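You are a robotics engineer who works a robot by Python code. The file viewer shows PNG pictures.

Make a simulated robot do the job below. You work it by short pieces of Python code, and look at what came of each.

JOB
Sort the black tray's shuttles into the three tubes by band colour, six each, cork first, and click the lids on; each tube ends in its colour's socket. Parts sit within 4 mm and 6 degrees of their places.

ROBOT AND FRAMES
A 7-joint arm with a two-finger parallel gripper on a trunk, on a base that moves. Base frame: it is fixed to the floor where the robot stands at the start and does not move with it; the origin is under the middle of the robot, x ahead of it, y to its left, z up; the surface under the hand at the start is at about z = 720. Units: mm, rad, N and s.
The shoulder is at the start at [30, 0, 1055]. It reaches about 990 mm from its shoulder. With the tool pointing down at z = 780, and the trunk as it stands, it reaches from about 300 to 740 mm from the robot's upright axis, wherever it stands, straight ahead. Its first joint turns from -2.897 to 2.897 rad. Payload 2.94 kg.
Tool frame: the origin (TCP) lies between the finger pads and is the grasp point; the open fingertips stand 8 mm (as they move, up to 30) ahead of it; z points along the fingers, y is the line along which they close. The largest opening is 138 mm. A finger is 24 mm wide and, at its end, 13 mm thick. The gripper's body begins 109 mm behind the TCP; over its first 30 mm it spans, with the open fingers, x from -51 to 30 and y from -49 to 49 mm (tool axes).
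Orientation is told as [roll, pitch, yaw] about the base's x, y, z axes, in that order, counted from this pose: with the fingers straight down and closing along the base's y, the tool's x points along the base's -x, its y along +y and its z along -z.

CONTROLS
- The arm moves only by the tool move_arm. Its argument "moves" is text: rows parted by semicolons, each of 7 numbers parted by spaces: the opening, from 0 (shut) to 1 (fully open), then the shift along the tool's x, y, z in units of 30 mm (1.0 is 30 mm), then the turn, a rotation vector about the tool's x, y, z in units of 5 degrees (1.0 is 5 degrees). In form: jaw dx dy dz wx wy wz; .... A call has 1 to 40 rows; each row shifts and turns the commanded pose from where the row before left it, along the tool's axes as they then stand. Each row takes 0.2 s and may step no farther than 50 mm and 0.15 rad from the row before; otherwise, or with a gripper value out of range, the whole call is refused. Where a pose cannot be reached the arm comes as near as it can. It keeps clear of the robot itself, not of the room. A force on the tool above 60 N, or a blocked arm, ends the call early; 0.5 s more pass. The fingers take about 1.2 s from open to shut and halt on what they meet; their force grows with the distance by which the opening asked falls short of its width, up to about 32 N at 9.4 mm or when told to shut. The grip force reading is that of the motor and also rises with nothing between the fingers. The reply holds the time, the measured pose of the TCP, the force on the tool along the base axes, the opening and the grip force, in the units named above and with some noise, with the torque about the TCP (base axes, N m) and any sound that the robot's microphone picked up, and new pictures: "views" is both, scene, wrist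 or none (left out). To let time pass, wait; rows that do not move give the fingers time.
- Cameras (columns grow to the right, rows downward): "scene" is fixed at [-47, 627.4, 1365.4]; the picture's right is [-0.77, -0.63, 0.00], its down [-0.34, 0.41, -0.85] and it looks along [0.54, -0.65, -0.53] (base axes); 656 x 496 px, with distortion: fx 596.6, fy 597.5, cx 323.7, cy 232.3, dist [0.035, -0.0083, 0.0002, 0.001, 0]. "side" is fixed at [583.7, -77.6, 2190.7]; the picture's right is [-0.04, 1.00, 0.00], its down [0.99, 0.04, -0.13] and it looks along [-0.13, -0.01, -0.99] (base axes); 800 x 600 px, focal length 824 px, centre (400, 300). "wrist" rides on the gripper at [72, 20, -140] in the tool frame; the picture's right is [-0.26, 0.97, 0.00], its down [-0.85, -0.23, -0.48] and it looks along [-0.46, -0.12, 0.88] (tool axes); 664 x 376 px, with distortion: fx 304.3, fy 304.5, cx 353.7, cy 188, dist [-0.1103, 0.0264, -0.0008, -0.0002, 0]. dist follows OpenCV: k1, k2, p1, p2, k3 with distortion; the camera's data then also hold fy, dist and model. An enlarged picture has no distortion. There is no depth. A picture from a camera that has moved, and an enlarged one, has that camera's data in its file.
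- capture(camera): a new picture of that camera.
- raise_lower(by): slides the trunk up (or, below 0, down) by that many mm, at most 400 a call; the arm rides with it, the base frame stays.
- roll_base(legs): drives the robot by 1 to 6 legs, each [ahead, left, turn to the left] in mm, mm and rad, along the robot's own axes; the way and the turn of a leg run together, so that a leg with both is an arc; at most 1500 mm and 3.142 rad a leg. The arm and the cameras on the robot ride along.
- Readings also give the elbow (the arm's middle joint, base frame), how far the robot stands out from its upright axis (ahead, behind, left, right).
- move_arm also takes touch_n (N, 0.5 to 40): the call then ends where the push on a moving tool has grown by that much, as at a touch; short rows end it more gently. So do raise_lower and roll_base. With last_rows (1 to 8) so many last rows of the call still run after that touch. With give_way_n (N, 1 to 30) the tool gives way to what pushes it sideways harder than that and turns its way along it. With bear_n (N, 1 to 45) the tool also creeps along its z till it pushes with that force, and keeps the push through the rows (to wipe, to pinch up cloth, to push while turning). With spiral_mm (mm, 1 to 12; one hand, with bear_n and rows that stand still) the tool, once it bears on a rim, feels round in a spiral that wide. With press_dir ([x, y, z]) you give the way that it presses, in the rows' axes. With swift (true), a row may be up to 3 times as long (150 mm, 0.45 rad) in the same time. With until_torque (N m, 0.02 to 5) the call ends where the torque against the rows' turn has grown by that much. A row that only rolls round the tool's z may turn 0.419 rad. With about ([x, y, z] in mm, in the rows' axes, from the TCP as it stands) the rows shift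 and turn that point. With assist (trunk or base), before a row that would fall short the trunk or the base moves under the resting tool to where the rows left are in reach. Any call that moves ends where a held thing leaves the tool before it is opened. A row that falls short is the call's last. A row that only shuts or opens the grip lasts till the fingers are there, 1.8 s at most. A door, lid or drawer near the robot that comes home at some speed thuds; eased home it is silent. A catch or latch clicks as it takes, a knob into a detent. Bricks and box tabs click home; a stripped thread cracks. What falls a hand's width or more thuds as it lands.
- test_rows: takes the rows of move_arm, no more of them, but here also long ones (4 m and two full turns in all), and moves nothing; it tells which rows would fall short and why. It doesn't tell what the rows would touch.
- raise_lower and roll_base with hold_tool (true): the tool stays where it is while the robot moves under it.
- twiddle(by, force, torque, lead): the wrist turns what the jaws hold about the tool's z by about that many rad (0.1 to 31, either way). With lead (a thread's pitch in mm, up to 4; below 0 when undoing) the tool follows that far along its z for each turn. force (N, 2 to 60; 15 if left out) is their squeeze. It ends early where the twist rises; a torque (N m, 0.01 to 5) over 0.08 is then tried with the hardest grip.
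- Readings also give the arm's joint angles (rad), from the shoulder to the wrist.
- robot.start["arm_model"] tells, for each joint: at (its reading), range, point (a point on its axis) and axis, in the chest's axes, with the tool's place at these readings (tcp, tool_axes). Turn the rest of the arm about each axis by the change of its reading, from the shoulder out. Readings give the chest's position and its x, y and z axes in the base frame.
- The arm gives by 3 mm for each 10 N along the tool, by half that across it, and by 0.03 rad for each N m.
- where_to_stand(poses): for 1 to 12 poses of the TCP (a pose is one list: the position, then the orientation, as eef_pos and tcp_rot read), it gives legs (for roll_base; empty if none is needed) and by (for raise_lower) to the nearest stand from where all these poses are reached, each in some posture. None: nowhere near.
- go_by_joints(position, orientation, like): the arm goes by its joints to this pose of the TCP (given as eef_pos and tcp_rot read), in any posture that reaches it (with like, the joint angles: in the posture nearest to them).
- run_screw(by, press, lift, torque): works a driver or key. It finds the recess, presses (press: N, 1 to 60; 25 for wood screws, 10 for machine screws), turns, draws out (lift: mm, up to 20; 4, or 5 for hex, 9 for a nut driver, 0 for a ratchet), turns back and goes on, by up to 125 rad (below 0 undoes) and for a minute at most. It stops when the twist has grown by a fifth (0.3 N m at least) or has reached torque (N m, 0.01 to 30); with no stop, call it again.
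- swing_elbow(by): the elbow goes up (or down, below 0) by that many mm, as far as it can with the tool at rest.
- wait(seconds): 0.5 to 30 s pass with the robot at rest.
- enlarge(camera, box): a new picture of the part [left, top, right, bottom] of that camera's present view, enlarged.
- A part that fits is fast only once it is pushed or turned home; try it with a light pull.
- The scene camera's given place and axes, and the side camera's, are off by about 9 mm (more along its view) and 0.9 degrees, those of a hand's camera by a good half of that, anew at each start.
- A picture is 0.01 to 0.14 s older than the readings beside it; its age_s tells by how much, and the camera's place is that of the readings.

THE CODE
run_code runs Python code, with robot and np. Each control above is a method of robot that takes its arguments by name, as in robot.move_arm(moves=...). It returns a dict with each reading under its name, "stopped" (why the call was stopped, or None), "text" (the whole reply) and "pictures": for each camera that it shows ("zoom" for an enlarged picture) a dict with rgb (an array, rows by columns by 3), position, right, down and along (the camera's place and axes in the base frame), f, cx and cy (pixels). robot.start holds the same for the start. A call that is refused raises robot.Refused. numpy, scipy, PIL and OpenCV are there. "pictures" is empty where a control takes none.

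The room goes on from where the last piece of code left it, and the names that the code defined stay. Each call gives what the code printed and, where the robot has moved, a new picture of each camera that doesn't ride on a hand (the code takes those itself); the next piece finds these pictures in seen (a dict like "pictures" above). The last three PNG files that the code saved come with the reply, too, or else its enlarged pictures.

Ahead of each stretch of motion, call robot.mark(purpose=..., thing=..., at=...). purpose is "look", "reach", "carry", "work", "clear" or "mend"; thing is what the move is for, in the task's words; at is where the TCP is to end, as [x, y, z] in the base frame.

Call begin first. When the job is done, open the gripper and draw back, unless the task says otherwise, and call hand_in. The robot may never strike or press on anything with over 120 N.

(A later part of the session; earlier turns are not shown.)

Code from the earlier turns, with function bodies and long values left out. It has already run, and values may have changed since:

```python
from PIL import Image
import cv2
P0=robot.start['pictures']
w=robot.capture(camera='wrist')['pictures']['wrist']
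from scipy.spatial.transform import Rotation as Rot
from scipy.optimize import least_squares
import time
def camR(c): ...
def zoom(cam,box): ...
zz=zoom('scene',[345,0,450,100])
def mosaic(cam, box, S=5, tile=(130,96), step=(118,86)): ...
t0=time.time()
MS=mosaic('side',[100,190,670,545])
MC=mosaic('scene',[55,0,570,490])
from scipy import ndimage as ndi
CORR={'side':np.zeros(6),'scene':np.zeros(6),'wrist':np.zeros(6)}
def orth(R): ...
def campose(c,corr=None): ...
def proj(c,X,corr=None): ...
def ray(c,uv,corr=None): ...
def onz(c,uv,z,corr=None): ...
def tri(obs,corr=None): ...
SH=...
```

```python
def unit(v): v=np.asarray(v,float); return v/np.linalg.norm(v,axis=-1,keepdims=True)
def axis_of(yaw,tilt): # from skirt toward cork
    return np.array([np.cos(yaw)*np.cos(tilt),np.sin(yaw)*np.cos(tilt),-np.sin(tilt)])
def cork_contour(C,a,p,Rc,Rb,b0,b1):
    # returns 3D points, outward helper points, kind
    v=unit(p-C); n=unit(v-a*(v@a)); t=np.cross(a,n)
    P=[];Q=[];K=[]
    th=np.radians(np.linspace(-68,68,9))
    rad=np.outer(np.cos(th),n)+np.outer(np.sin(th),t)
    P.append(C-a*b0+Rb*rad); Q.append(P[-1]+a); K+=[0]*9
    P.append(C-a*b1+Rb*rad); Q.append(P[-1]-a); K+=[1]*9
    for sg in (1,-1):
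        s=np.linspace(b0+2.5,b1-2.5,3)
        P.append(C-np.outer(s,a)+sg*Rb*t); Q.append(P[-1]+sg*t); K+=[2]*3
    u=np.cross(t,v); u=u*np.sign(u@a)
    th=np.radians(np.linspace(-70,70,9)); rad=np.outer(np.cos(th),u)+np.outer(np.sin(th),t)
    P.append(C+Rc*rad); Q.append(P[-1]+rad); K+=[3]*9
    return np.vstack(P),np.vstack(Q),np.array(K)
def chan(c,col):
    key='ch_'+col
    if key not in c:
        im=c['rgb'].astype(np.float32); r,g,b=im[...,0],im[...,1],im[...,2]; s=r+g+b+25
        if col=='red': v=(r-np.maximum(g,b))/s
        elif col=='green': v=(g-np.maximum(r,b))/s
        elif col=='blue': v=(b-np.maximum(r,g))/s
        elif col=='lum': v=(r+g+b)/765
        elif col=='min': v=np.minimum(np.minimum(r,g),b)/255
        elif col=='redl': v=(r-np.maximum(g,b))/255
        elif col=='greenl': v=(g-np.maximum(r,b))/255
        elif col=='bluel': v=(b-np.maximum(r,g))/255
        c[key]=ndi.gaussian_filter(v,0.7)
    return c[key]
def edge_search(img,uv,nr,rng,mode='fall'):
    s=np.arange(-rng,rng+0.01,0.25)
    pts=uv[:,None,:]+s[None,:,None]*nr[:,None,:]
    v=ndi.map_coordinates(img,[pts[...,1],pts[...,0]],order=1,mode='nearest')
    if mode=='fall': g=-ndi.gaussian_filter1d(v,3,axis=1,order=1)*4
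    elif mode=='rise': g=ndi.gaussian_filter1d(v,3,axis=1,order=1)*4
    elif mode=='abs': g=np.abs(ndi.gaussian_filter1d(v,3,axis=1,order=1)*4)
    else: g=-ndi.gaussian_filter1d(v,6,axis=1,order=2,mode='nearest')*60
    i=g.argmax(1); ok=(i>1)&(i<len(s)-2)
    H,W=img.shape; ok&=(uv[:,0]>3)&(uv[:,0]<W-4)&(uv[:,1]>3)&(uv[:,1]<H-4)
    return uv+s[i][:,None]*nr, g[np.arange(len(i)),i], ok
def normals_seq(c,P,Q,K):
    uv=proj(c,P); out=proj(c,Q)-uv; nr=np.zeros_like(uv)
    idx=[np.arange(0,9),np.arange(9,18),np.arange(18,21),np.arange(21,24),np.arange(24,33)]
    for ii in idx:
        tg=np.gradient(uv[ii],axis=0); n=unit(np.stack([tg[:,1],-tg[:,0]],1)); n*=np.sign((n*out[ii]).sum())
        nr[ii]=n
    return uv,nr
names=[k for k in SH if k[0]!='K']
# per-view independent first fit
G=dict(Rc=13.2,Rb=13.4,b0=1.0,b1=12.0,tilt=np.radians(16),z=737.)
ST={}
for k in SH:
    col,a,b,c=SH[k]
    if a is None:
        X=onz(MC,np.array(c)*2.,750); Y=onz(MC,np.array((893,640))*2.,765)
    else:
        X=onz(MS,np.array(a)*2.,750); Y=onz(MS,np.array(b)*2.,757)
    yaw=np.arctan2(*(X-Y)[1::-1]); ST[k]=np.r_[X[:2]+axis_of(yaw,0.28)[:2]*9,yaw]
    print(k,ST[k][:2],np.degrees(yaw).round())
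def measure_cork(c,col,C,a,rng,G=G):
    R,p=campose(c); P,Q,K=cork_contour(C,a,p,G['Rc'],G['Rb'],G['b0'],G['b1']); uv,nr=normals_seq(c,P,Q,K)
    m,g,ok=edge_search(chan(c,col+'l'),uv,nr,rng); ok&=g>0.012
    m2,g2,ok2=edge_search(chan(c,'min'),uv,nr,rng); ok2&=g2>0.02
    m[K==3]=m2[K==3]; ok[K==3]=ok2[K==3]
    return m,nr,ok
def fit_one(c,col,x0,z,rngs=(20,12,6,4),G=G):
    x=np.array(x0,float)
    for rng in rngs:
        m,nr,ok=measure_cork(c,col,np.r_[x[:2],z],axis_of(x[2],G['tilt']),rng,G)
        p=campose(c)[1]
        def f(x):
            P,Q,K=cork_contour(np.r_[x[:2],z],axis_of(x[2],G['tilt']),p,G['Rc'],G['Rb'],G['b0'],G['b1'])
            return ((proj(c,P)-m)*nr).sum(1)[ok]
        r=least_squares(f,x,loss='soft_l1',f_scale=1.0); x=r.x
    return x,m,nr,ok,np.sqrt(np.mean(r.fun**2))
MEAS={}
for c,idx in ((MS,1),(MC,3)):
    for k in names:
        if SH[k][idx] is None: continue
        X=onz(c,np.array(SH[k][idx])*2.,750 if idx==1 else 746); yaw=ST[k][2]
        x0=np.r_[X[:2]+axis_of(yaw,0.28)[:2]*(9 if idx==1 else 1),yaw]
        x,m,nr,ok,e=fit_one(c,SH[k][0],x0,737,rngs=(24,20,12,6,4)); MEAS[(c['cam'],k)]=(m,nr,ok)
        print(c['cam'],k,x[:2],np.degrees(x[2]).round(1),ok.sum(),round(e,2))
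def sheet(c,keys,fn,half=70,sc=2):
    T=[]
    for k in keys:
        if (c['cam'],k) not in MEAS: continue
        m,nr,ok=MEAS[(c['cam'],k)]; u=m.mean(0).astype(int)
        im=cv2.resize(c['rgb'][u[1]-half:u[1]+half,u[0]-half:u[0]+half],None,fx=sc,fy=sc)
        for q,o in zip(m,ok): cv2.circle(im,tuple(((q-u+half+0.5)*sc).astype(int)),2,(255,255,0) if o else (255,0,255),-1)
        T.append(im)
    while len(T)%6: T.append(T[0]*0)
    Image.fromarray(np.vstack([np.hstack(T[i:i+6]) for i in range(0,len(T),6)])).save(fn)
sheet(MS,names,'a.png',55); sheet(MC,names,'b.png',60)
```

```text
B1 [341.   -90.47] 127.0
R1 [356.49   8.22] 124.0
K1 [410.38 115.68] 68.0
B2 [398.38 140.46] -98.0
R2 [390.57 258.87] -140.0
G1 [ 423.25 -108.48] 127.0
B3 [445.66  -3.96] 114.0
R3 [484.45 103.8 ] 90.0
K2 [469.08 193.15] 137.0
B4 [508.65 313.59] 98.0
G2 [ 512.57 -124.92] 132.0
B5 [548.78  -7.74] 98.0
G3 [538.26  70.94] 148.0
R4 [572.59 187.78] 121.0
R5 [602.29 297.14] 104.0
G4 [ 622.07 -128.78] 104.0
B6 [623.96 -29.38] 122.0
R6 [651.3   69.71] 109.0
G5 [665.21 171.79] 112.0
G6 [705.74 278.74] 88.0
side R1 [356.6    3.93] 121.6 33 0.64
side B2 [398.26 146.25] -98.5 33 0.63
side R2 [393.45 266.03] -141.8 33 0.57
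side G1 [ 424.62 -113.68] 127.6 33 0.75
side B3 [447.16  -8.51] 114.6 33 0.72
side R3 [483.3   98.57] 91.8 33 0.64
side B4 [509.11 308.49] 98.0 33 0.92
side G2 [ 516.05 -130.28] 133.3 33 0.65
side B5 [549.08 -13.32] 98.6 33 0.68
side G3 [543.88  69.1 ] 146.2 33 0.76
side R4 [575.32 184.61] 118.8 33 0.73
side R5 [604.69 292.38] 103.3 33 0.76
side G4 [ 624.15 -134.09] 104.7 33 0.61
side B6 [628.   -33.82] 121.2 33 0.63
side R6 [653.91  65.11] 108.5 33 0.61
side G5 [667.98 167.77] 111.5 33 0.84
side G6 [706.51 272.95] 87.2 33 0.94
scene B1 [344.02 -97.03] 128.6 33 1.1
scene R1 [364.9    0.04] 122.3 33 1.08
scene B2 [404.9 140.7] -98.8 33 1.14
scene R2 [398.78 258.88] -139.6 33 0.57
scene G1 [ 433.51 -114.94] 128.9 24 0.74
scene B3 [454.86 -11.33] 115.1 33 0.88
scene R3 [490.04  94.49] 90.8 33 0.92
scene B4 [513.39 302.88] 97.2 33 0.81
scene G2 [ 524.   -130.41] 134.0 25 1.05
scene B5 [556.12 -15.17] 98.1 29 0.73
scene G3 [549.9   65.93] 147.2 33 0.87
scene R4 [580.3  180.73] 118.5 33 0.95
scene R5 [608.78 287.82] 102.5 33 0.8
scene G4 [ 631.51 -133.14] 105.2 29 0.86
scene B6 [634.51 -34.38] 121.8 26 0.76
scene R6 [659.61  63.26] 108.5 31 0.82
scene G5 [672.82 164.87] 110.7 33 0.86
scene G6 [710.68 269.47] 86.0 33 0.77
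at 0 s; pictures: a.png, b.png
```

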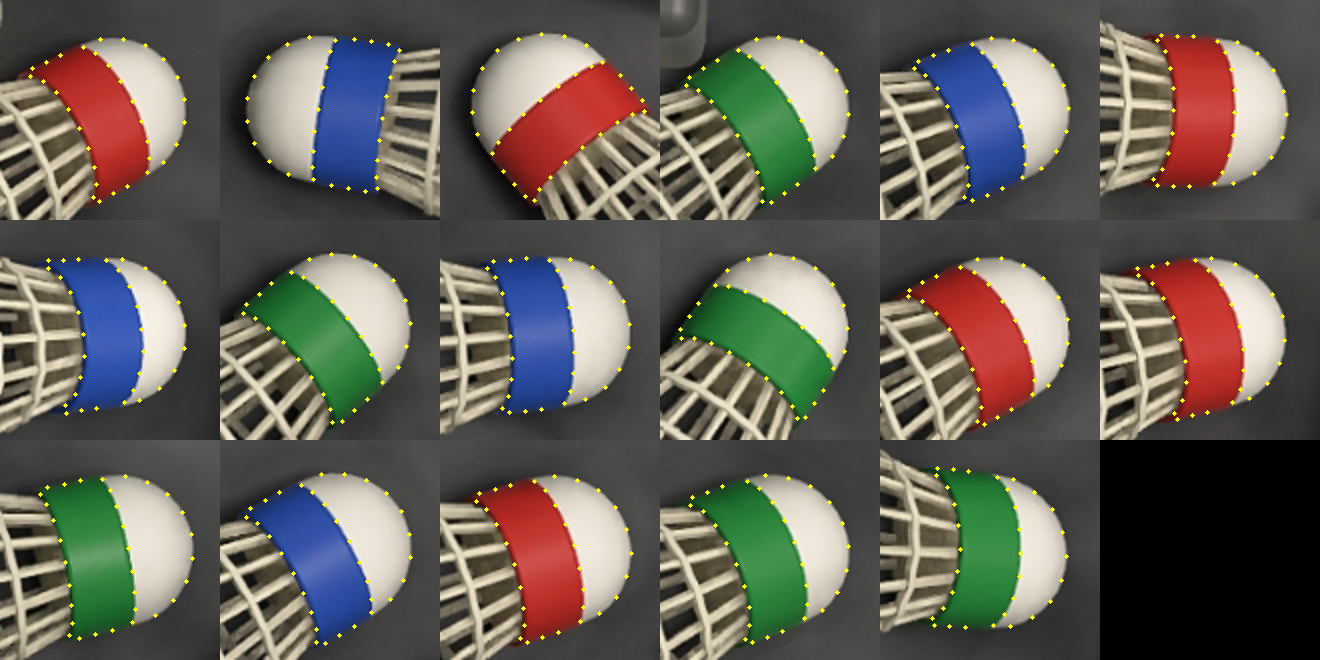

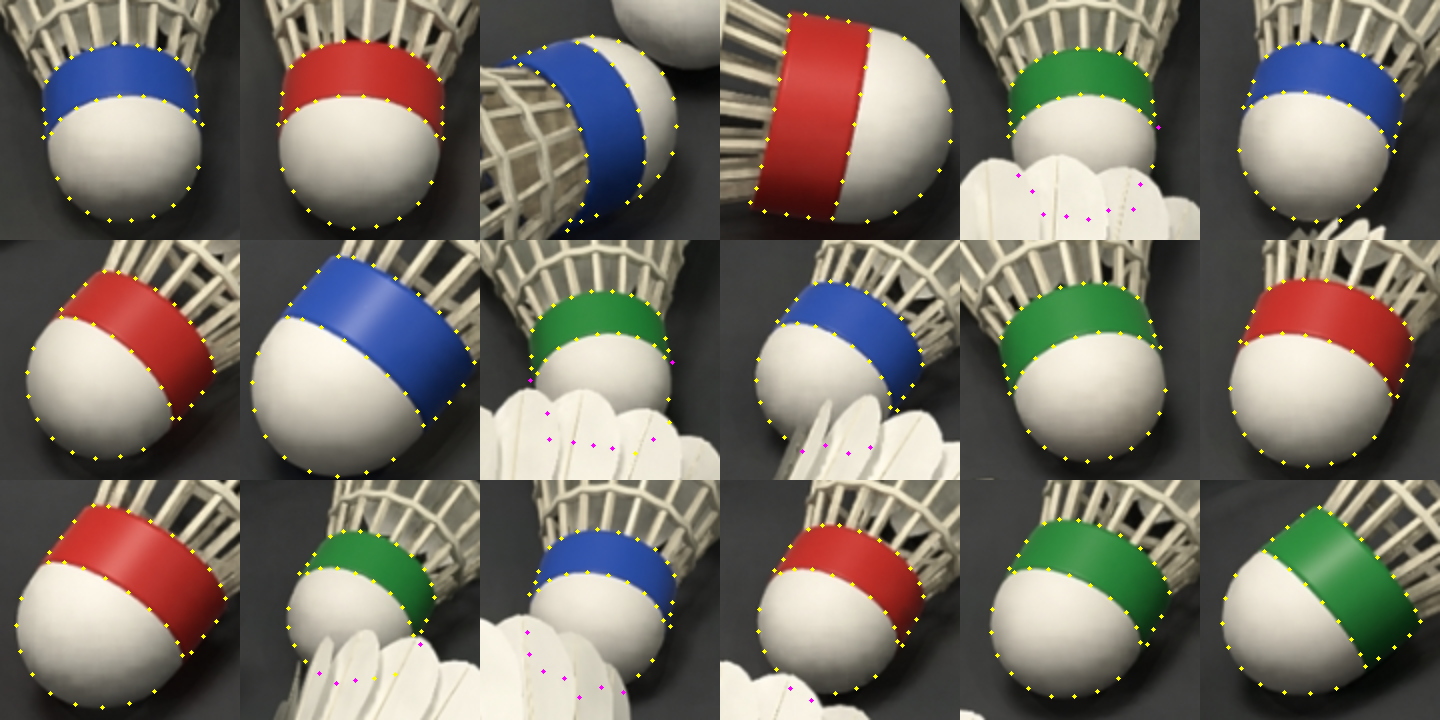

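```python
TH=np.radians(np.arange(0,360,10.))
def circ(C,r,th=TH): return np.asarray(C,float)+r*np.stack([np.cos(th),np.sin(th),0*th],1)
def circ_uvn(c,C,r,th=TH):
    uv=proj(c,circ(C,r,th)); tg=proj(c,circ(C,r,th+0.01))-uv; n=unit(np.stack([tg[:,1],-tg[:,0]],1))
    n*=np.sign((n*(uv-proj(c,np.array(C,float)))).sum()); return uv,n
def fit_circle(c,C,r,rngs,mode,ch='min',thr=0.01,mask=None,fixr=False):
    x=np.r_[C[:2],r]; z=C[2]
    for rng in rngs:
        uv,nr=circ_uvn(c,np.r_[x[:2],z],x[2]); m,g,ok=edge_search(chan(c,ch),uv,nr,rng,mode); ok&=g>thr
        if mask is not None: ok&=mask(m)
        f=lambda x: np.r_[((proj(c,circ(np.r_[x[:2],z],x[2]))-m)*nr).sum(1)[ok],(x[2]-r)*(10 if fixr else 0.01)]
        rr=least_squares(f,x,loss='cauchy',f_scale=0.7); x=rr.x
    res=((proj(c,circ(np.r_[x[:2],z],x[2]))-m)*nr).sum(1); ok&=np.abs(res)<max(2.5*np.median(np.abs(res[ok]))*1.5,0.5)
    return x,m,nr,ok,np.sqrt(np.mean(res[ok]**2))
TUB={'green':((417,415),(845,274),(504,480)),'blue':((260,380),(927,246),(330,490)),'red':((99,347),(1003,219),(192,499))}
LID={'L3':((252,172),(1112,533),(310,170)),'L2':((383,201),(1044,572),(418,153)),'L1':((515,228),(969,615),(534,137))}
dbg={}
for i,c in enumerate((MS,MC,w)):
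    sc=2. if i<2 else 0.5
    im=c['rgb'].copy() if i<2 else cv2.resize(c['rgb'],None,fx=2,fy=2)
    for k,v in TUB.items():
        C=onz(c,np.array(v[i])*sc,965)
        x,m,nr,ok,e=fit_circle(c,C,34.5,(10,6,4) if i<2 else (4,3,2),'ridge',fixr=(i==2))
        MEAS[(c['cam'],k)]=(m,nr,ok); print(c['cam'],k,x,ok.sum(),round(e,2))
        for q,o in zip(m,ok): cv2.circle(im,tuple(((q+.5)*(1 if i<2 else 2)).astype(int)),3 if i<2 else 1,(255,255,0) if o else (255,0,255),-1)
    for k,v in LID.items():
        C=onz(c,np.array(v[i])*sc,734)
        x,m,nr,ok,e=fit_circle(c,C,35.5,(8,6,4) if i<2 else (3,3,2),'fall')
        MEAS[(c['cam'],k)]=(m,nr,ok); print(c['cam'],k,x,ok.sum(),round(e,2))
        for q,o in zip(m,ok): cv2.circle(im,tuple(((q+.5)*(1 if i<2 else 2)).astype(int)),3 if i<2 else 1,(255,255,0) if o else (255,0,255),-1)
    dbg[i]=im
Image.fromarray(dbg[0][180:1050,40:1200]).save('a.png'); Image.fromarray(dbg[1][380:1330,1550:2350]).save('b.png'); Image.fromarray(dbg[2][50:600,100:700]).resize((1200,1100)).save('c.png')
```

```text
side green [ 516.8  -279.08   34.11] 34 0.44
side blue [ 500.72 -374.78   33.93] 36 0.48
side red [ 484.3  -471.15   34.24] 35 0.42
side L3 [ 336.29 -446.31   35.76] 35 0.38
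side L2 [ 352.53 -350.66   35.69] 33 0.53
side L1 [ 368.41 -254.89   35.8 ] 19 0.42
scene green [ 525.17 -276.26   33.49] 35 0.35
scene blue [ 509.95 -369.31   33.46] 34 0.33
scene red [ 494.93 -462.32   33.34] 35 0.31
scene L3 [ 349.23 -439.49   35.98] 36 1.15
scene L2 [ 364.25 -346.17   35.76] 36 1.03
scene L1 [ 378.97 -253.1    35.51] 35 0.73
wrist green [ 514.51 -267.14   34.53] 24 0.25
wrist blue [ 498.13 -364.47   34.51] 20 0.31
wrist red [ 483.05 -462.01   35.19] 36 0.15
wrist L3 [ 331.4  -432.33   36.  ] 36 0.21
wrist L2 [ 347.14 -337.01   35.78] 36 0.19
wrist L1 [ 362.67 -241.41   35.61] 36 0.14
at 0 s; pictures: a.png, b.png, c.png
```

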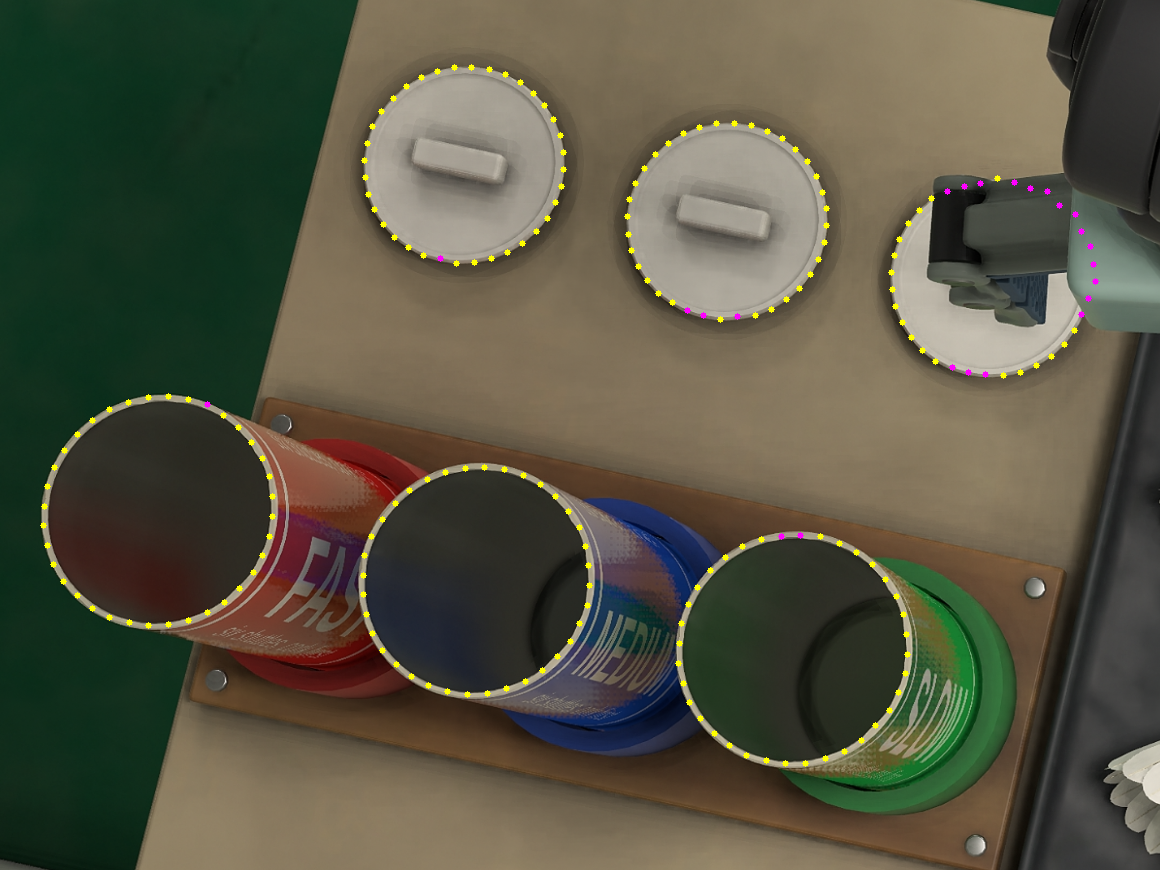

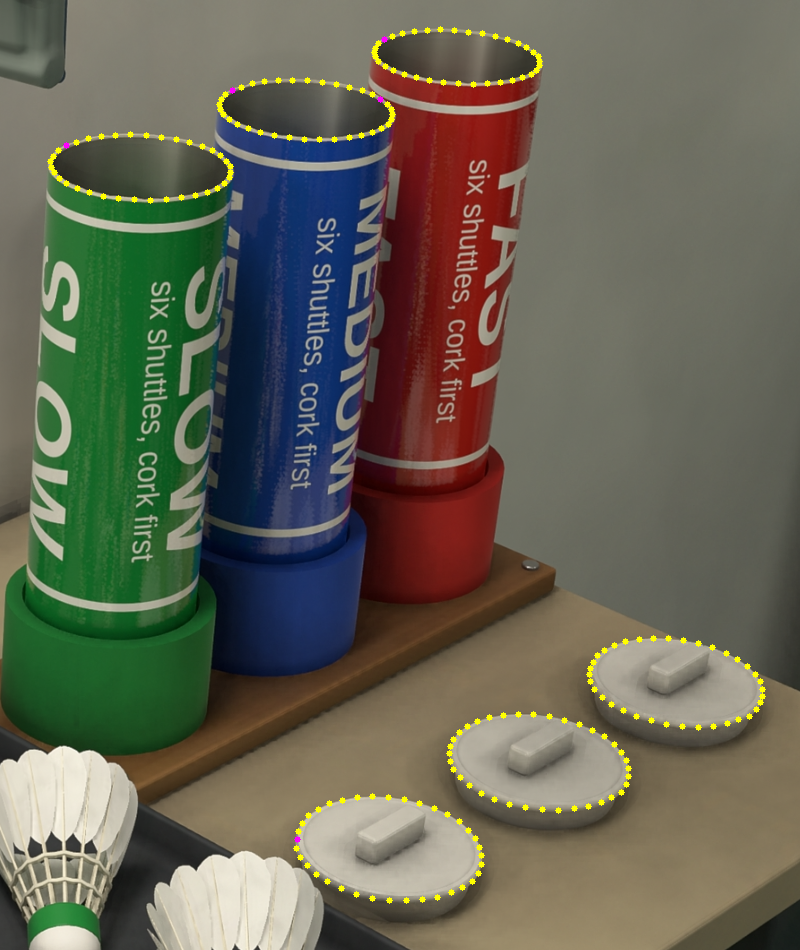

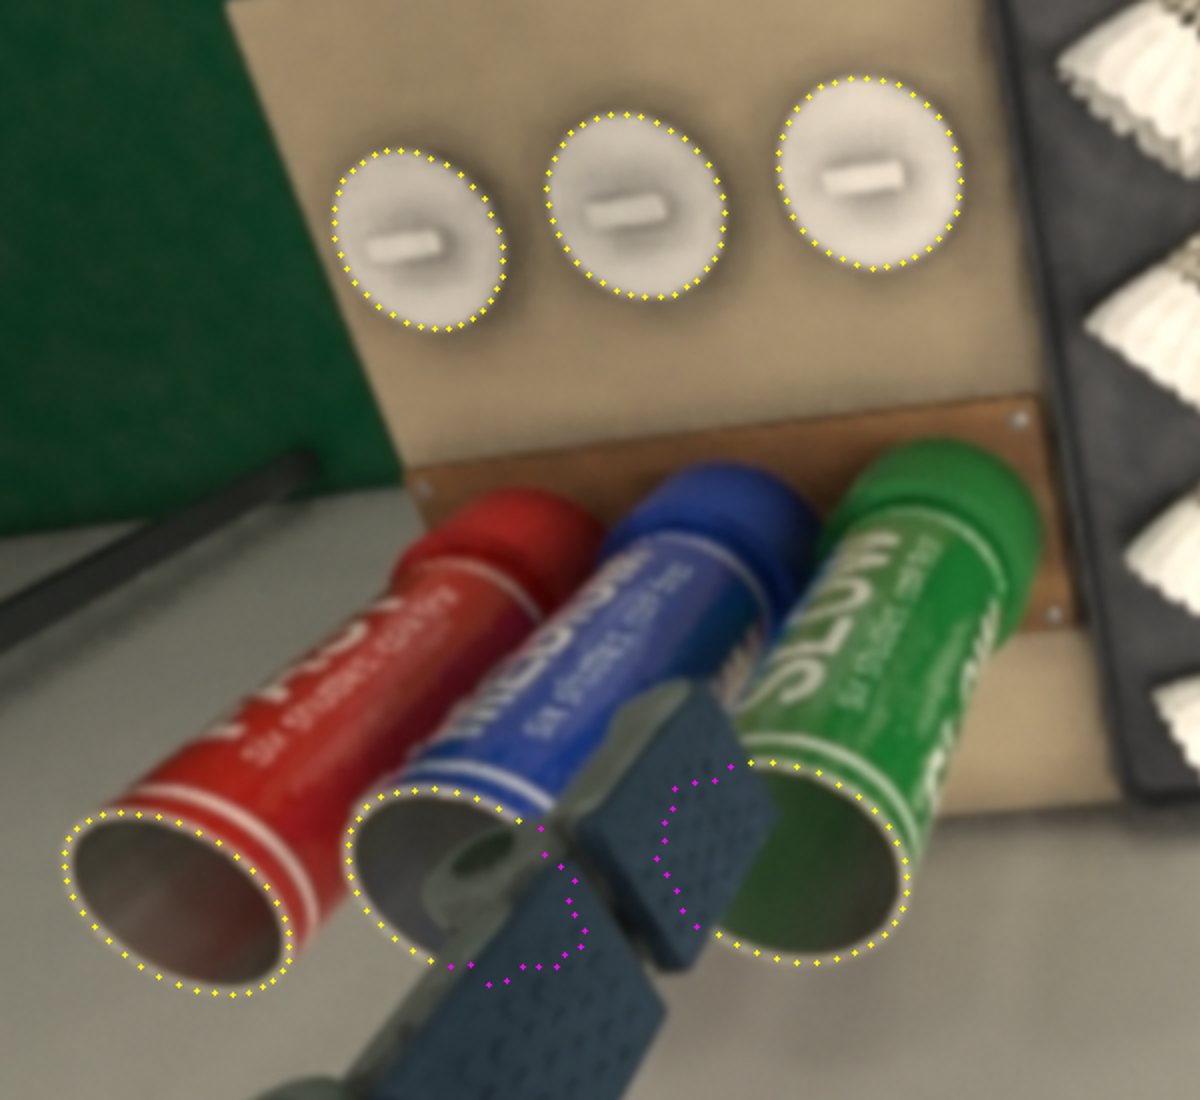

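```python
def grid_crop(img,box,sc,step=10,fn=None):
    l,t,r,b=box; im=cv2.resize(img[t:b,l:r],None,fx=sc,fy=sc,interpolation=cv2.INTER_CUBIC).copy()
    for x in range((l//step+1)*step,r,step):
        X=int((x-l+0.5)*sc); cv2.line(im,(X,0),(X,8),(255,255,0),1)
        if (x//step)%2==0: cv2.putText(im,str(x),(X-14,20),0,0.38,(255,255,0),1)
    for y in range((t//step+1)*step,b,step):
        Y=int((y-t+0.5)*sc); cv2.line(im,(0,Y),(8,Y),(255,255,0),1)
        if (y//step)%2==0: cv2.putText(im,str(y),(10,Y+4),0,0.38,(255,255,0),1)
    if fn: Image.fromarray(im).save(fn)
    return im
grid_crop(MC['rgb'],[1490,40,1950,480],3,20,'a.png')
a=grid_crop(MS['rgb'],[950,340,1130,540],4,20); b=grid_crop(MS['rgb'],[1560,360,1740,560],4,20)
Image.fromarray(np.hstack([a,b])).save('b.png')
a=grid_crop(w['rgb'],[80,180,260,376],4,10); b=grid_crop(w['rgb'],[474,100,664,296],4,10)
Image.fromarray(np.hstack([a,b])).save('c.png')
r0=robot.start; print(r0['eef_pos'],r0['tcp_rot'], w['position'],camR(w))
```

```text
[417.0, -116.2, 1088.6] [0.001, -0.001, 0.001] [ 342.2  -96.4 1227.6] [[ 0.26  0.96 -0.  ]
 [ 0.85 -0.23  0.48]
 [ 0.46 -0.13 -0.88]]
at 0 s; pictures: a.png, b.png, c.png
```

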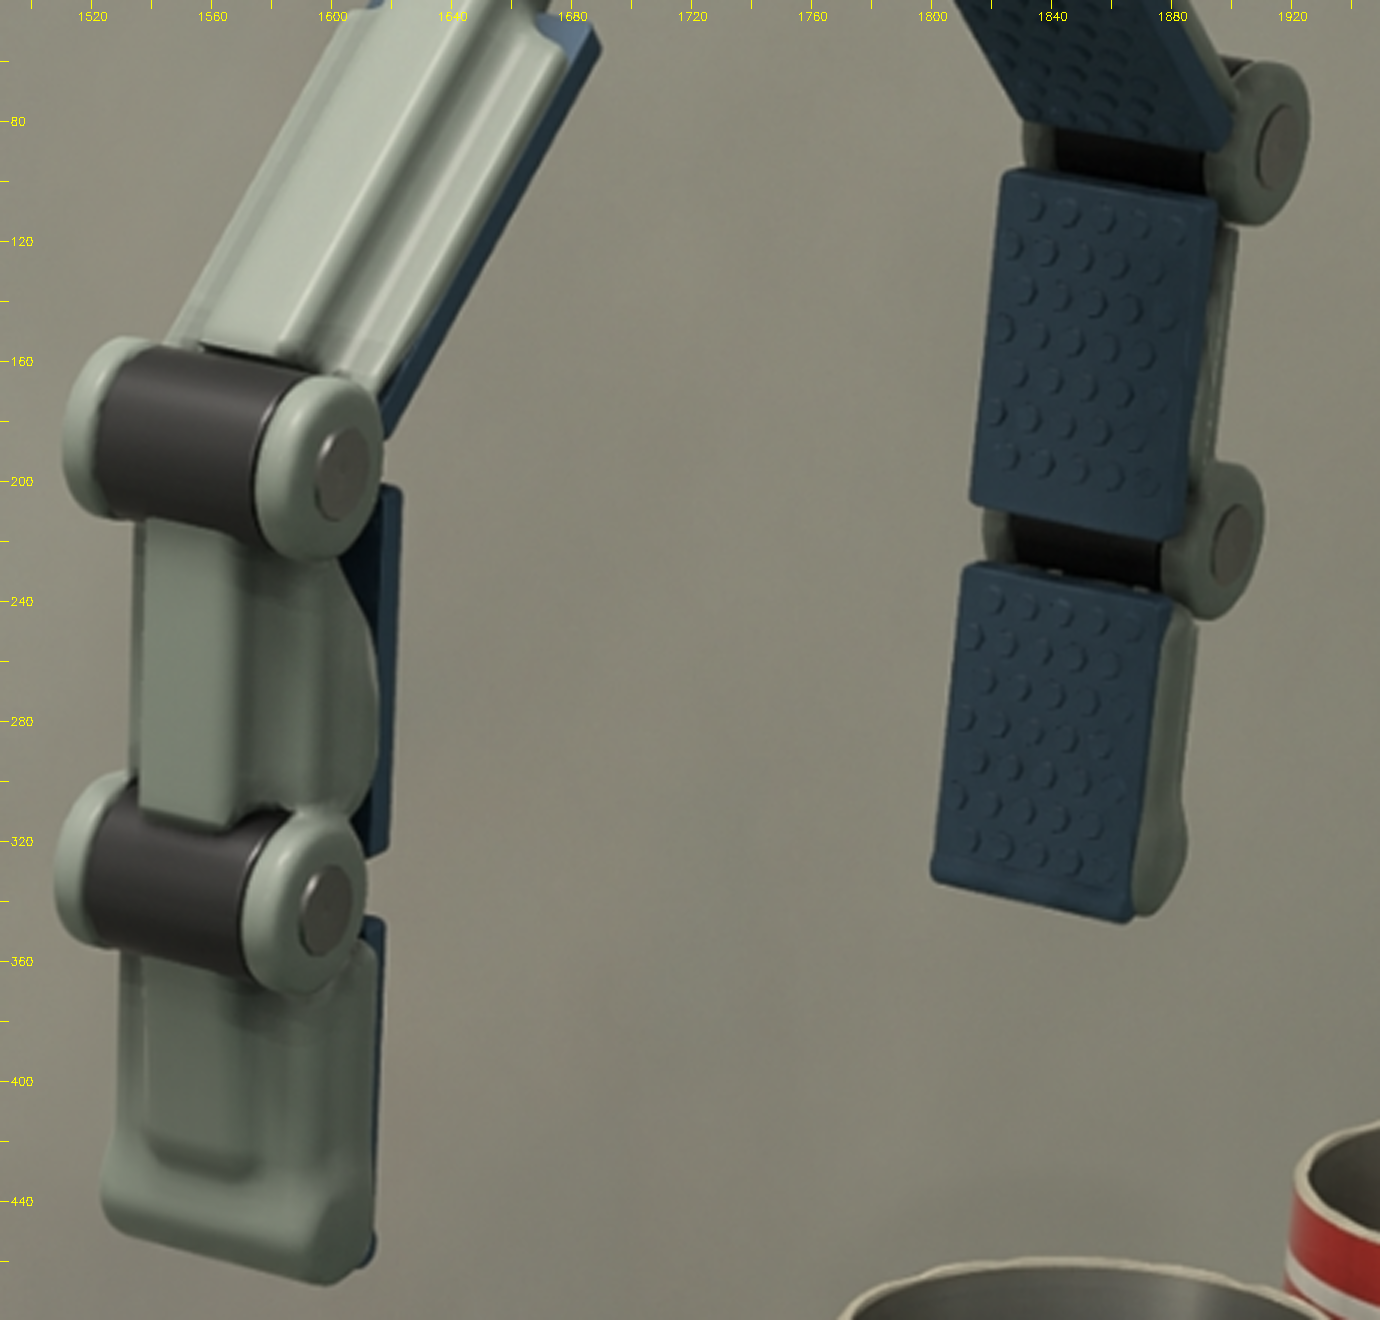

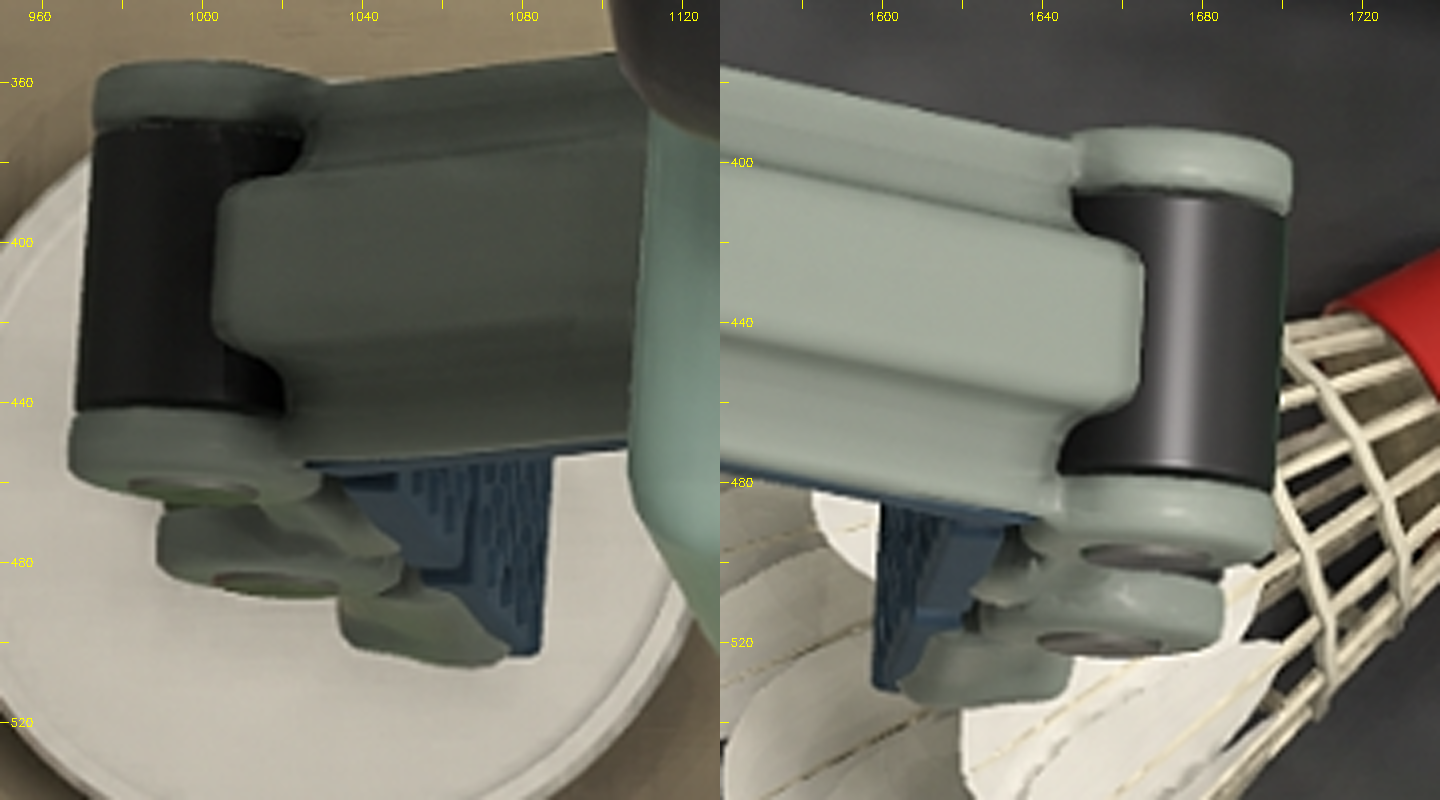

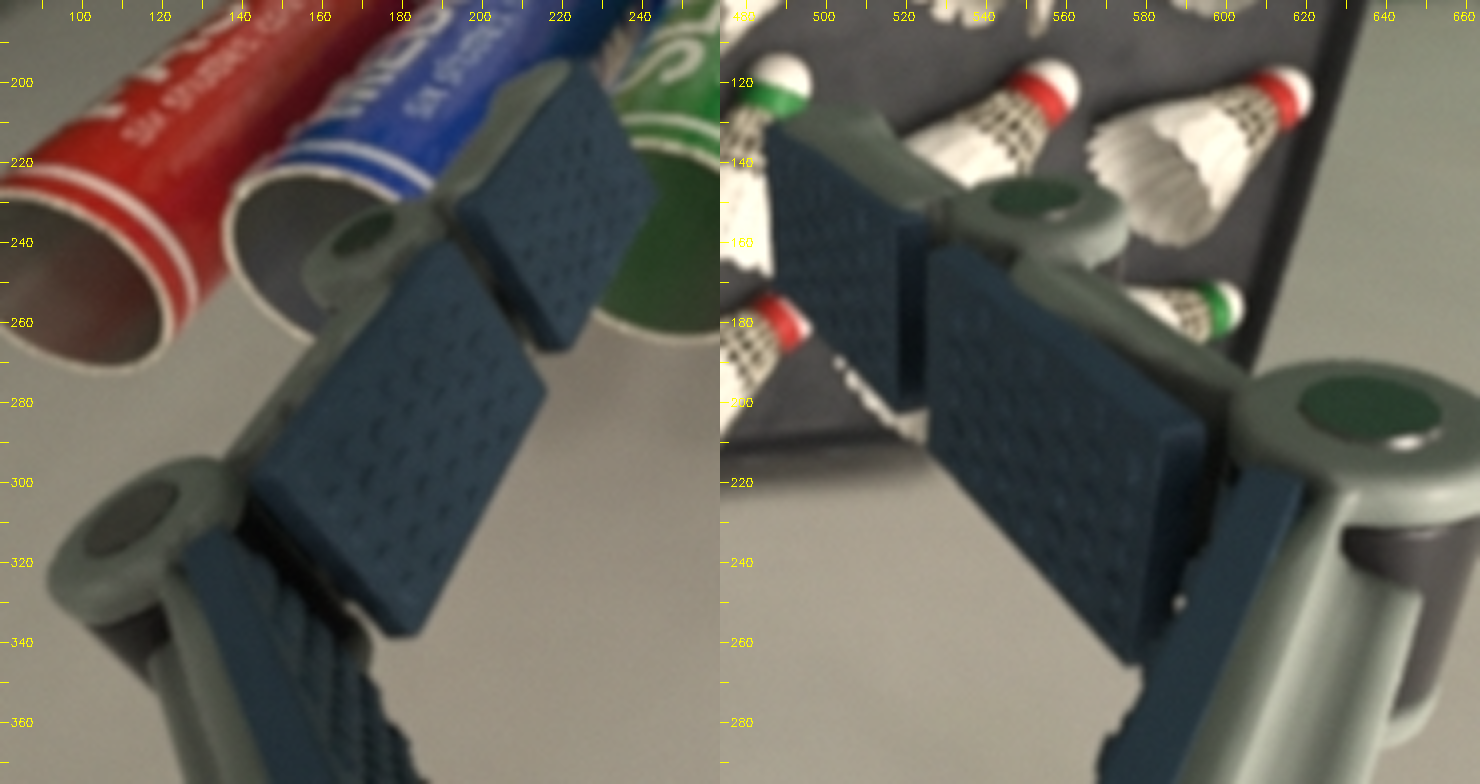

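```python
R_HOME=np.diag([-1.,1.,-1.])
def rot_of(rpy): return Rot.from_euler('xyz',rpy).as_matrix()@R_HOME
def rpy_of(R): return Rot.from_matrix(R@R_HOME.T).as_euler('xyz')
def pose_of(r): return np.array(r['eef_pos'],float),rot_of(r['tcp_rot'])
p0,R0=pose_of(r0)
print('wrist cam in tool', R0.T@(w['position']-p0), camR(w)@R0)
def px(l,t,sc,X,Y): return np.array([l+X/sc-0.5,t+Y/sc-0.5])
PINS=[] # cam, sx, sy, idx, uv, sigma
for sy,i,X,Y in [(1,0,342,474),(1,1,326,910),(-1,0,1281,146),(-1,1,1234,545)]: PINS.append((MC,1,sy,i,px(1490,40,3,X,Y),0.7))
for sy,i,l,t,X,Y in [(-1,0,950,340,193,491),(-1,1,950,340,277,584),(1,0,1560,360,427,556),(1,1,1560,360,379,642)]: PINS.append((MS,-1,sy,i,px(l,t,4,X,Y),0.9))
for sy,i,l,t,X,Y in [(-1,1,80,180,364,234),(-1,0,80,180,131,519),(1,1,474,100,315,197),(1,0,474,100,650,409)]: PINS.append((w,1,sy,i,px(l,t,4,X,Y),0.5))
def band_centroid_model(c,C,a,G,corr=None):
    p=campose(c,corr)[1]; v=unit(p-C); n=unit(v-a*(v@a)); t=np.cross(a,n)
    d=np.linalg.norm(np.cross(p-C,a)); tm=np.arccos(min(G['Rb']/d,1))
    th=np.linspace(-tm,tm,15); rad=np.outer(np.cos(th),n)+np.outer(np.sin(th),t)
    P=C-a*(G['b0']+G['b1'])/2+G['Rb']*rad
    D=p-P; L=np.linalg.norm(D,axis=1); wt=np.maximum((D*rad).sum(1),0)/L**3
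    return (proj(c,P,corr)*wt[:,None]).sum(0)/wt.sum()
def band_blob(c,col,uv,rad):
    ch=chan(c,col+'l'); H,W=ch.shape
    u,v=int(round(uv[0])),int(round(uv[1])); rad=int(rad)
    if u<4 or v<4 or u>W-5 or v>H-5: return None
    l,t=max(u-rad,0),max(v-rad,0); sub=ch[t:v+rad+1,l:u+rad+1]
    im=c['rgb'][t:v+rad+1,l:u+rad+1].astype(float)
    nch=chan(c,col)[t:v+rad+1,l:u+rad+1]
    pk=np.percentile(nch,99)
    if pk<0.09 or sub.max()<0.08: return None
    m=(sub>0.33*np.percentile(sub,99.5))
    lab,n=ndi.label(m)
    if n==0: return None
    sz=ndi.sum(m,lab,range(1,n+1)); m=lab==(1+np.argmax(sz))
    if m[0].any() or m[-1].any() or m[:,0].any() or m[:,-1].any(): return None
    yy,xx=np.nonzero(m); return np.array([xx.mean()+l,yy.mean()+t]),m.sum()
for k in names:
    c=MS if ('side',k) in MEAS else MC
    X=onz(c,np.array(SH[k][1 if c is MS else 3])*2.,750 if c is MS else 746)
    ST[k]=fit_one(c,SH[k][0],np.r_[X[:2]+axis_of(ST[k][2],0.28)[:2]*(9 if c is MS else 1),ST[k][2]],737,rngs=(24,20,12,6,4))[0]
WB={}
for k in names:
    uv=band_centroid_model(w,np.r_[ST[k][:2]+[-5,10],737],axis_of(ST[k][2],G['tilt']),G)
    b=band_blob(w,SH[k][0],uv,20); print(k,uv,b)
    if b is not None and k not in ('R6','G6','G5','G3','R2'): WB[k]=b[0]
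```

```text
wrist cam in tool [  74.64   20.01 -139.05] [[-0.26  0.96  0.  ]
 [-0.85 -0.23 -0.48]
 [-0.46 -0.13  0.88]]
B1 [357.82  24.5 ] (array([360.41,  15.22]), np.int64(150))
R1 [428.29  13.6 ] (array([431.03,  11.79]), np.int64(168))
B2 [532.94  18.98] (array([536.08,  15.9 ]), np.int64(154))
R2 [609.07   0.99] None
G1 [360.2   82.63] (array([362.8 ,  81.33]), np.int64(128))
B3 [429.65  78.07] (array([432.55,  76.55]), np.int64(118))
R3 [500.4   83.02] (array([503.3 ,  81.23]), np.int64(134))
B4 [626.45  68.08] (array([631.  ,  65.92]), np.int64(97))
G2 [364.1  139.99] (array([367.04, 139.35]), np.int64(108))
B5 [436.11 138.37] (array([439.12, 137.34]), np.int64(98))
G3 [483.57 126.21] (array([487.16, 124.5 ]), np.int64(108))
R4 [550.25 125.32] (array([554.48, 124.01]), np.int64(117))
R5 [609.33 125.69] (array([613.67, 124.21]), np.int64(110))
G4 [375.66 192.92] (array([378.57, 192.65]), np.int64(93))
B6 [430.11 182.62] (array([433.62, 182.03]), np.int64(91))
R6 [485.27 180.9 ] (array([488.9, 180.2]), np.int64(113))
G5 [539.69 174.3 ] None
G6 [593.83 177.75] (array([598.14, 177.14]), np.int64(66))
at 0 s; pictures: none, as the robot has not moved
```

```python
from collections import OrderedDict
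PAR=OrderedDict()
for cam in CORR: PAR['c_'+cam]=np.zeros(6)
PAR['G']=np.array([13.2,13.4,1.0,12.0,0.28,737.])
for k in names: PAR[k]=ST[k].copy()
PAR['green']=np.array([517.,-275]);PAR['blue']=np.array([501.,-370]);PAR['red']=np.array([485.,-466])
PAR['tz']=np.array([965.,34.]); PAR['lz']=np.array([734.,35.7])
PAR['L3']=np.array([336.,-442]);PAR['L2']=np.array([352.,-346]);PAR['L1']=np.array([368.,-250])
PAR['pin']=np.array([15.,78,-70,78,-30]); PAR['dp0']=np.zeros(6)
def pack(P): return np.concatenate(list(P.values()))
def unpack(x,P):
    o=OrderedDict(); i=0
    for k,v in P.items(): o[k]=x[i:i+len(v)]; i+=len(v)
    return o
def Gd(g): return dict(zip(['Rc','Rb','b0','b1','tilt','z'],g))
EXTRA=[]
def resid(x,detail=False):
    P=unpack(x,PAR); corr={cam:P['c_'+cam] for cam in CORR}; g=Gd(P['G']); out=OrderedDict()
    out['prior']=np.concatenate([corr['side']/[6,6,10,.01,.01,.01],corr['scene']/[6,6,10,.01,.01,.01],corr['wrist']/[3.5,3.5,5,.006,.006,.006],P['dp0']/[.4,.4,.4,.001,.001,.001]])
    for c in (MS,MC):
        p=campose(c,corr)[1]; L=[]
        for k in names:
            if (c['cam'],k) in MEAS:
                m,nr,ok=MEAS[(c['cam'],k)]
                Pt,_,_=cork_contour(np.r_[P[k][:2],g['z']],axis_of(P[k][2],g['tilt']),p,g['Rc'],g['Rb'],g['b0'],g['b1'])
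                L.append(((proj(c,Pt,corr)-m)*nr).sum(1)[ok]/1.5)
        out['cork'+c['cam']]=np.concatenate(L)
    for c in (MS,MC,w):
        L=[]
        for k in TUB:
            m,nr,ok=MEAS[(c['cam'],k)]; L.append(((proj(c,circ(np.r_[P[k],P['tz'][0]],P['tz'][1]),corr)-m)*nr).sum(1)[ok]/(1.2 if c is not w else 0.7))
        out['rim'+c['cam']]=np.concatenate(L); L=[]
        for k in LID:
            m,nr,ok=MEAS[(c['cam'],k)]; L.append(((proj(c,circ(np.r_[P[k],P['lz'][0]],P['lz'][1]),corr)-m)*nr).sum(1)[ok]/{'side':1.5,'scene':4,'wrist':0.8}[c['cam']])
        out['lid'+c['cam']]=np.concatenate(L)
    out['wb']=np.concatenate([(band_centroid_model(w,np.r_[P[k][:2],g['z']],axis_of(P[k][2],g['tilt']),g,corr)-uv)/0.5 for k,uv in WB.items()])
    L=[]; q=P['pin']; Rr=Rot.from_rotvec(P['dp0'][3:]).as_matrix()@R0; pp=p0+P['dp0'][:3]
    for c,sx,sy,i,uv,sg in PINS:
        T=np.array([sx*q[0],sy*q[1+2*i],q[2+2*i]])
        X=(p0+R0@T) if c is w else (pp+Rr@T)
        L.append((proj(c,X,corr)-uv)/sg)
    out['pins']=np.concatenate(L)
    out['tip']=np.concatenate([(proj(MC,pp+Rr@np.array([-12,-69,8.]),corr)-px(1490,40,3,932,882))/3,(proj(MC,pp+Rr@np.array([12,-69,8.]),corr)-px(1490,40,3,1128,924))/3])
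    for nm,fn in EXTRA: out[nm]=fn(P,corr,g)
    if detail: return out
    return np.concatenate(list(out.values()))
def solve():
    global PAR,G,ST
    r=least_squares(resid,pack(PAR),loss='soft_l1',f_scale=1.5,x_scale='jac',max_nfev=40)
    PAR=unpack(r.x,PAR)
    for cam in CORR: CORR[cam]=PAR['c_'+cam].copy()
    G.update(Gd(PAR['G']))
    for k in names: ST[k]=PAR[k].copy()
    d=resid(r.x,True); print({k:round(float(np.sqrt(np.mean(v**2))),2) for k,v in d.items()})
    sd=unpack(np.sqrt(np.diag(np.linalg.pinv(r.jac.T@r.jac))),PAR)
    return d,sd
t0=time.time(); d,sd=solve(); print(time.time()-t0)
for k,v in PAR.items():
    if k.startswith('c_') or k=='dp0': print(k,v[:3],np.degrees(v[3:]),sd[k][:3])
    elif k in names: print(k,v[:2],np.degrees(v[2]).round(1),sd[k][:2])
    else: print(k,v,sd[k])
print(d['pins'],d['tip'],d['wb'])
```

```text
{'prior': 1.0, 'corkside': 0.23, 'corkscene': 0.36, 'rimside': 0.53, 'lidside': 0.32, 'rimscene': 0.28, 'lidscene': 0.35, 'rimwrist': 0.55, 'lidwrist': 0.31, 'wb': 0.69, 'pins': 0.49, 'tip': 0.4}
111.26446390151978
c_side [ 3.59 -0.35 26.54] [-0.19 -0.41  0.55] [ 1.31  0.93 11.01]
c_scene [-4.87  8.14 -9.96] [-0.06 -0.37  0.09] [1.64 2.67 9.07]
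c_wrist [-0.56  0.37  6.93] [-0.15 -0.22  0.17] [0.23 0.39 1.57]
G [ 12.57  12.87   1.01  12.1    0.24 743.68] [0.17 0.14 0.18 0.21 0.01 3.72]
B1 [330.38 -80.52] 127.7 [0.97 0.58]
R1 [351.17  15.91] 122.0 [0.81 1.41]
B2 [390.89 154.47] -98.5 [0.62 2.79]
R2 [384.6  272.02] -141.0 [0.74 3.98]
G1 [418.82 -98.64] 128.1 [0.44 0.45]
B3 [439.95   4.49] 115.2 [0.53 1.3 ]
R3 [474.65 109.7 ] 92.2 [0.79 2.35]
B4 [497.93 315.85] 98.4 [1.08 4.44]
G2 [ 508.23 -114.15] 133.8 [1.04 0.44]
B5 [539.86   0.65] 99.2 [1.35 1.28]
G3 [533.61  80.97] 146.8 [1.31 2.07]
R4 [563.62 194.68] 119.3 [1.61 3.21]
R5 [591.62 300.7 ] 103.9 [1.91 4.29]
G4 [ 614.17 -116.79] 105.5 [2.08 0.5 ]
B6 [616.98 -18.82] 121.9 [2.11 1.12]
R6 [641.58  78.24] 109.3 [2.36 2.06]
G5 [654.5  178.89] 112.2 [2.5  3.07]
G6 [691.71 282.41] 87.6 [2.89 4.12]
green [ 511.68 -261.3 ] [1.05 1.53]
blue [ 496.81 -354.65] [0.93 2.47]
red [ 481.82 -448.37] [0.84 3.42]
tz [967.96  33.25] [1.54 0.34]
lz [739.15  34.93] [3.78 0.36]
L3 [ 335.71 -424.71] [0.96 3.19]
L2 [ 350.63 -331.31] [0.81 2.24]
L1 [ 365.42 -237.83] [0.68 1.31]
pin [ 13.3   82.68 -68.44  81.65 -29.01] [0.2  0.85 0.9  0.84 0.71]
dp0 [-0.21  0.97  0.43] [-0.05  0.01 -0.04] [0.34 0.4  0.29]
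[ 0.43 -0.55  0.37  0.31 -0.75  0.58 -0.44  0.09 -0.52 -0.36 -0.17  0.4  -0.47 -0.46  0.15  0.28  0.43  0.1  -0.59 -1.02  0.6   0.88  0.26 -0.06] [-0.57  0.02 -0.48  0.27] [ 0.07 -0.21  0.29 -0.67  0.52  1.16  0.07 -0.01  0.1  -0.29  0.72 -0.13 -0.94 -0.82 -0.55 -0.63  0.01 -0.37 -1.37 -1.04 -0.96 -1.1  -0.28 -0.64 -1.01 -0.64]
at 0 s; pictures: none, as the robot has not moved
```

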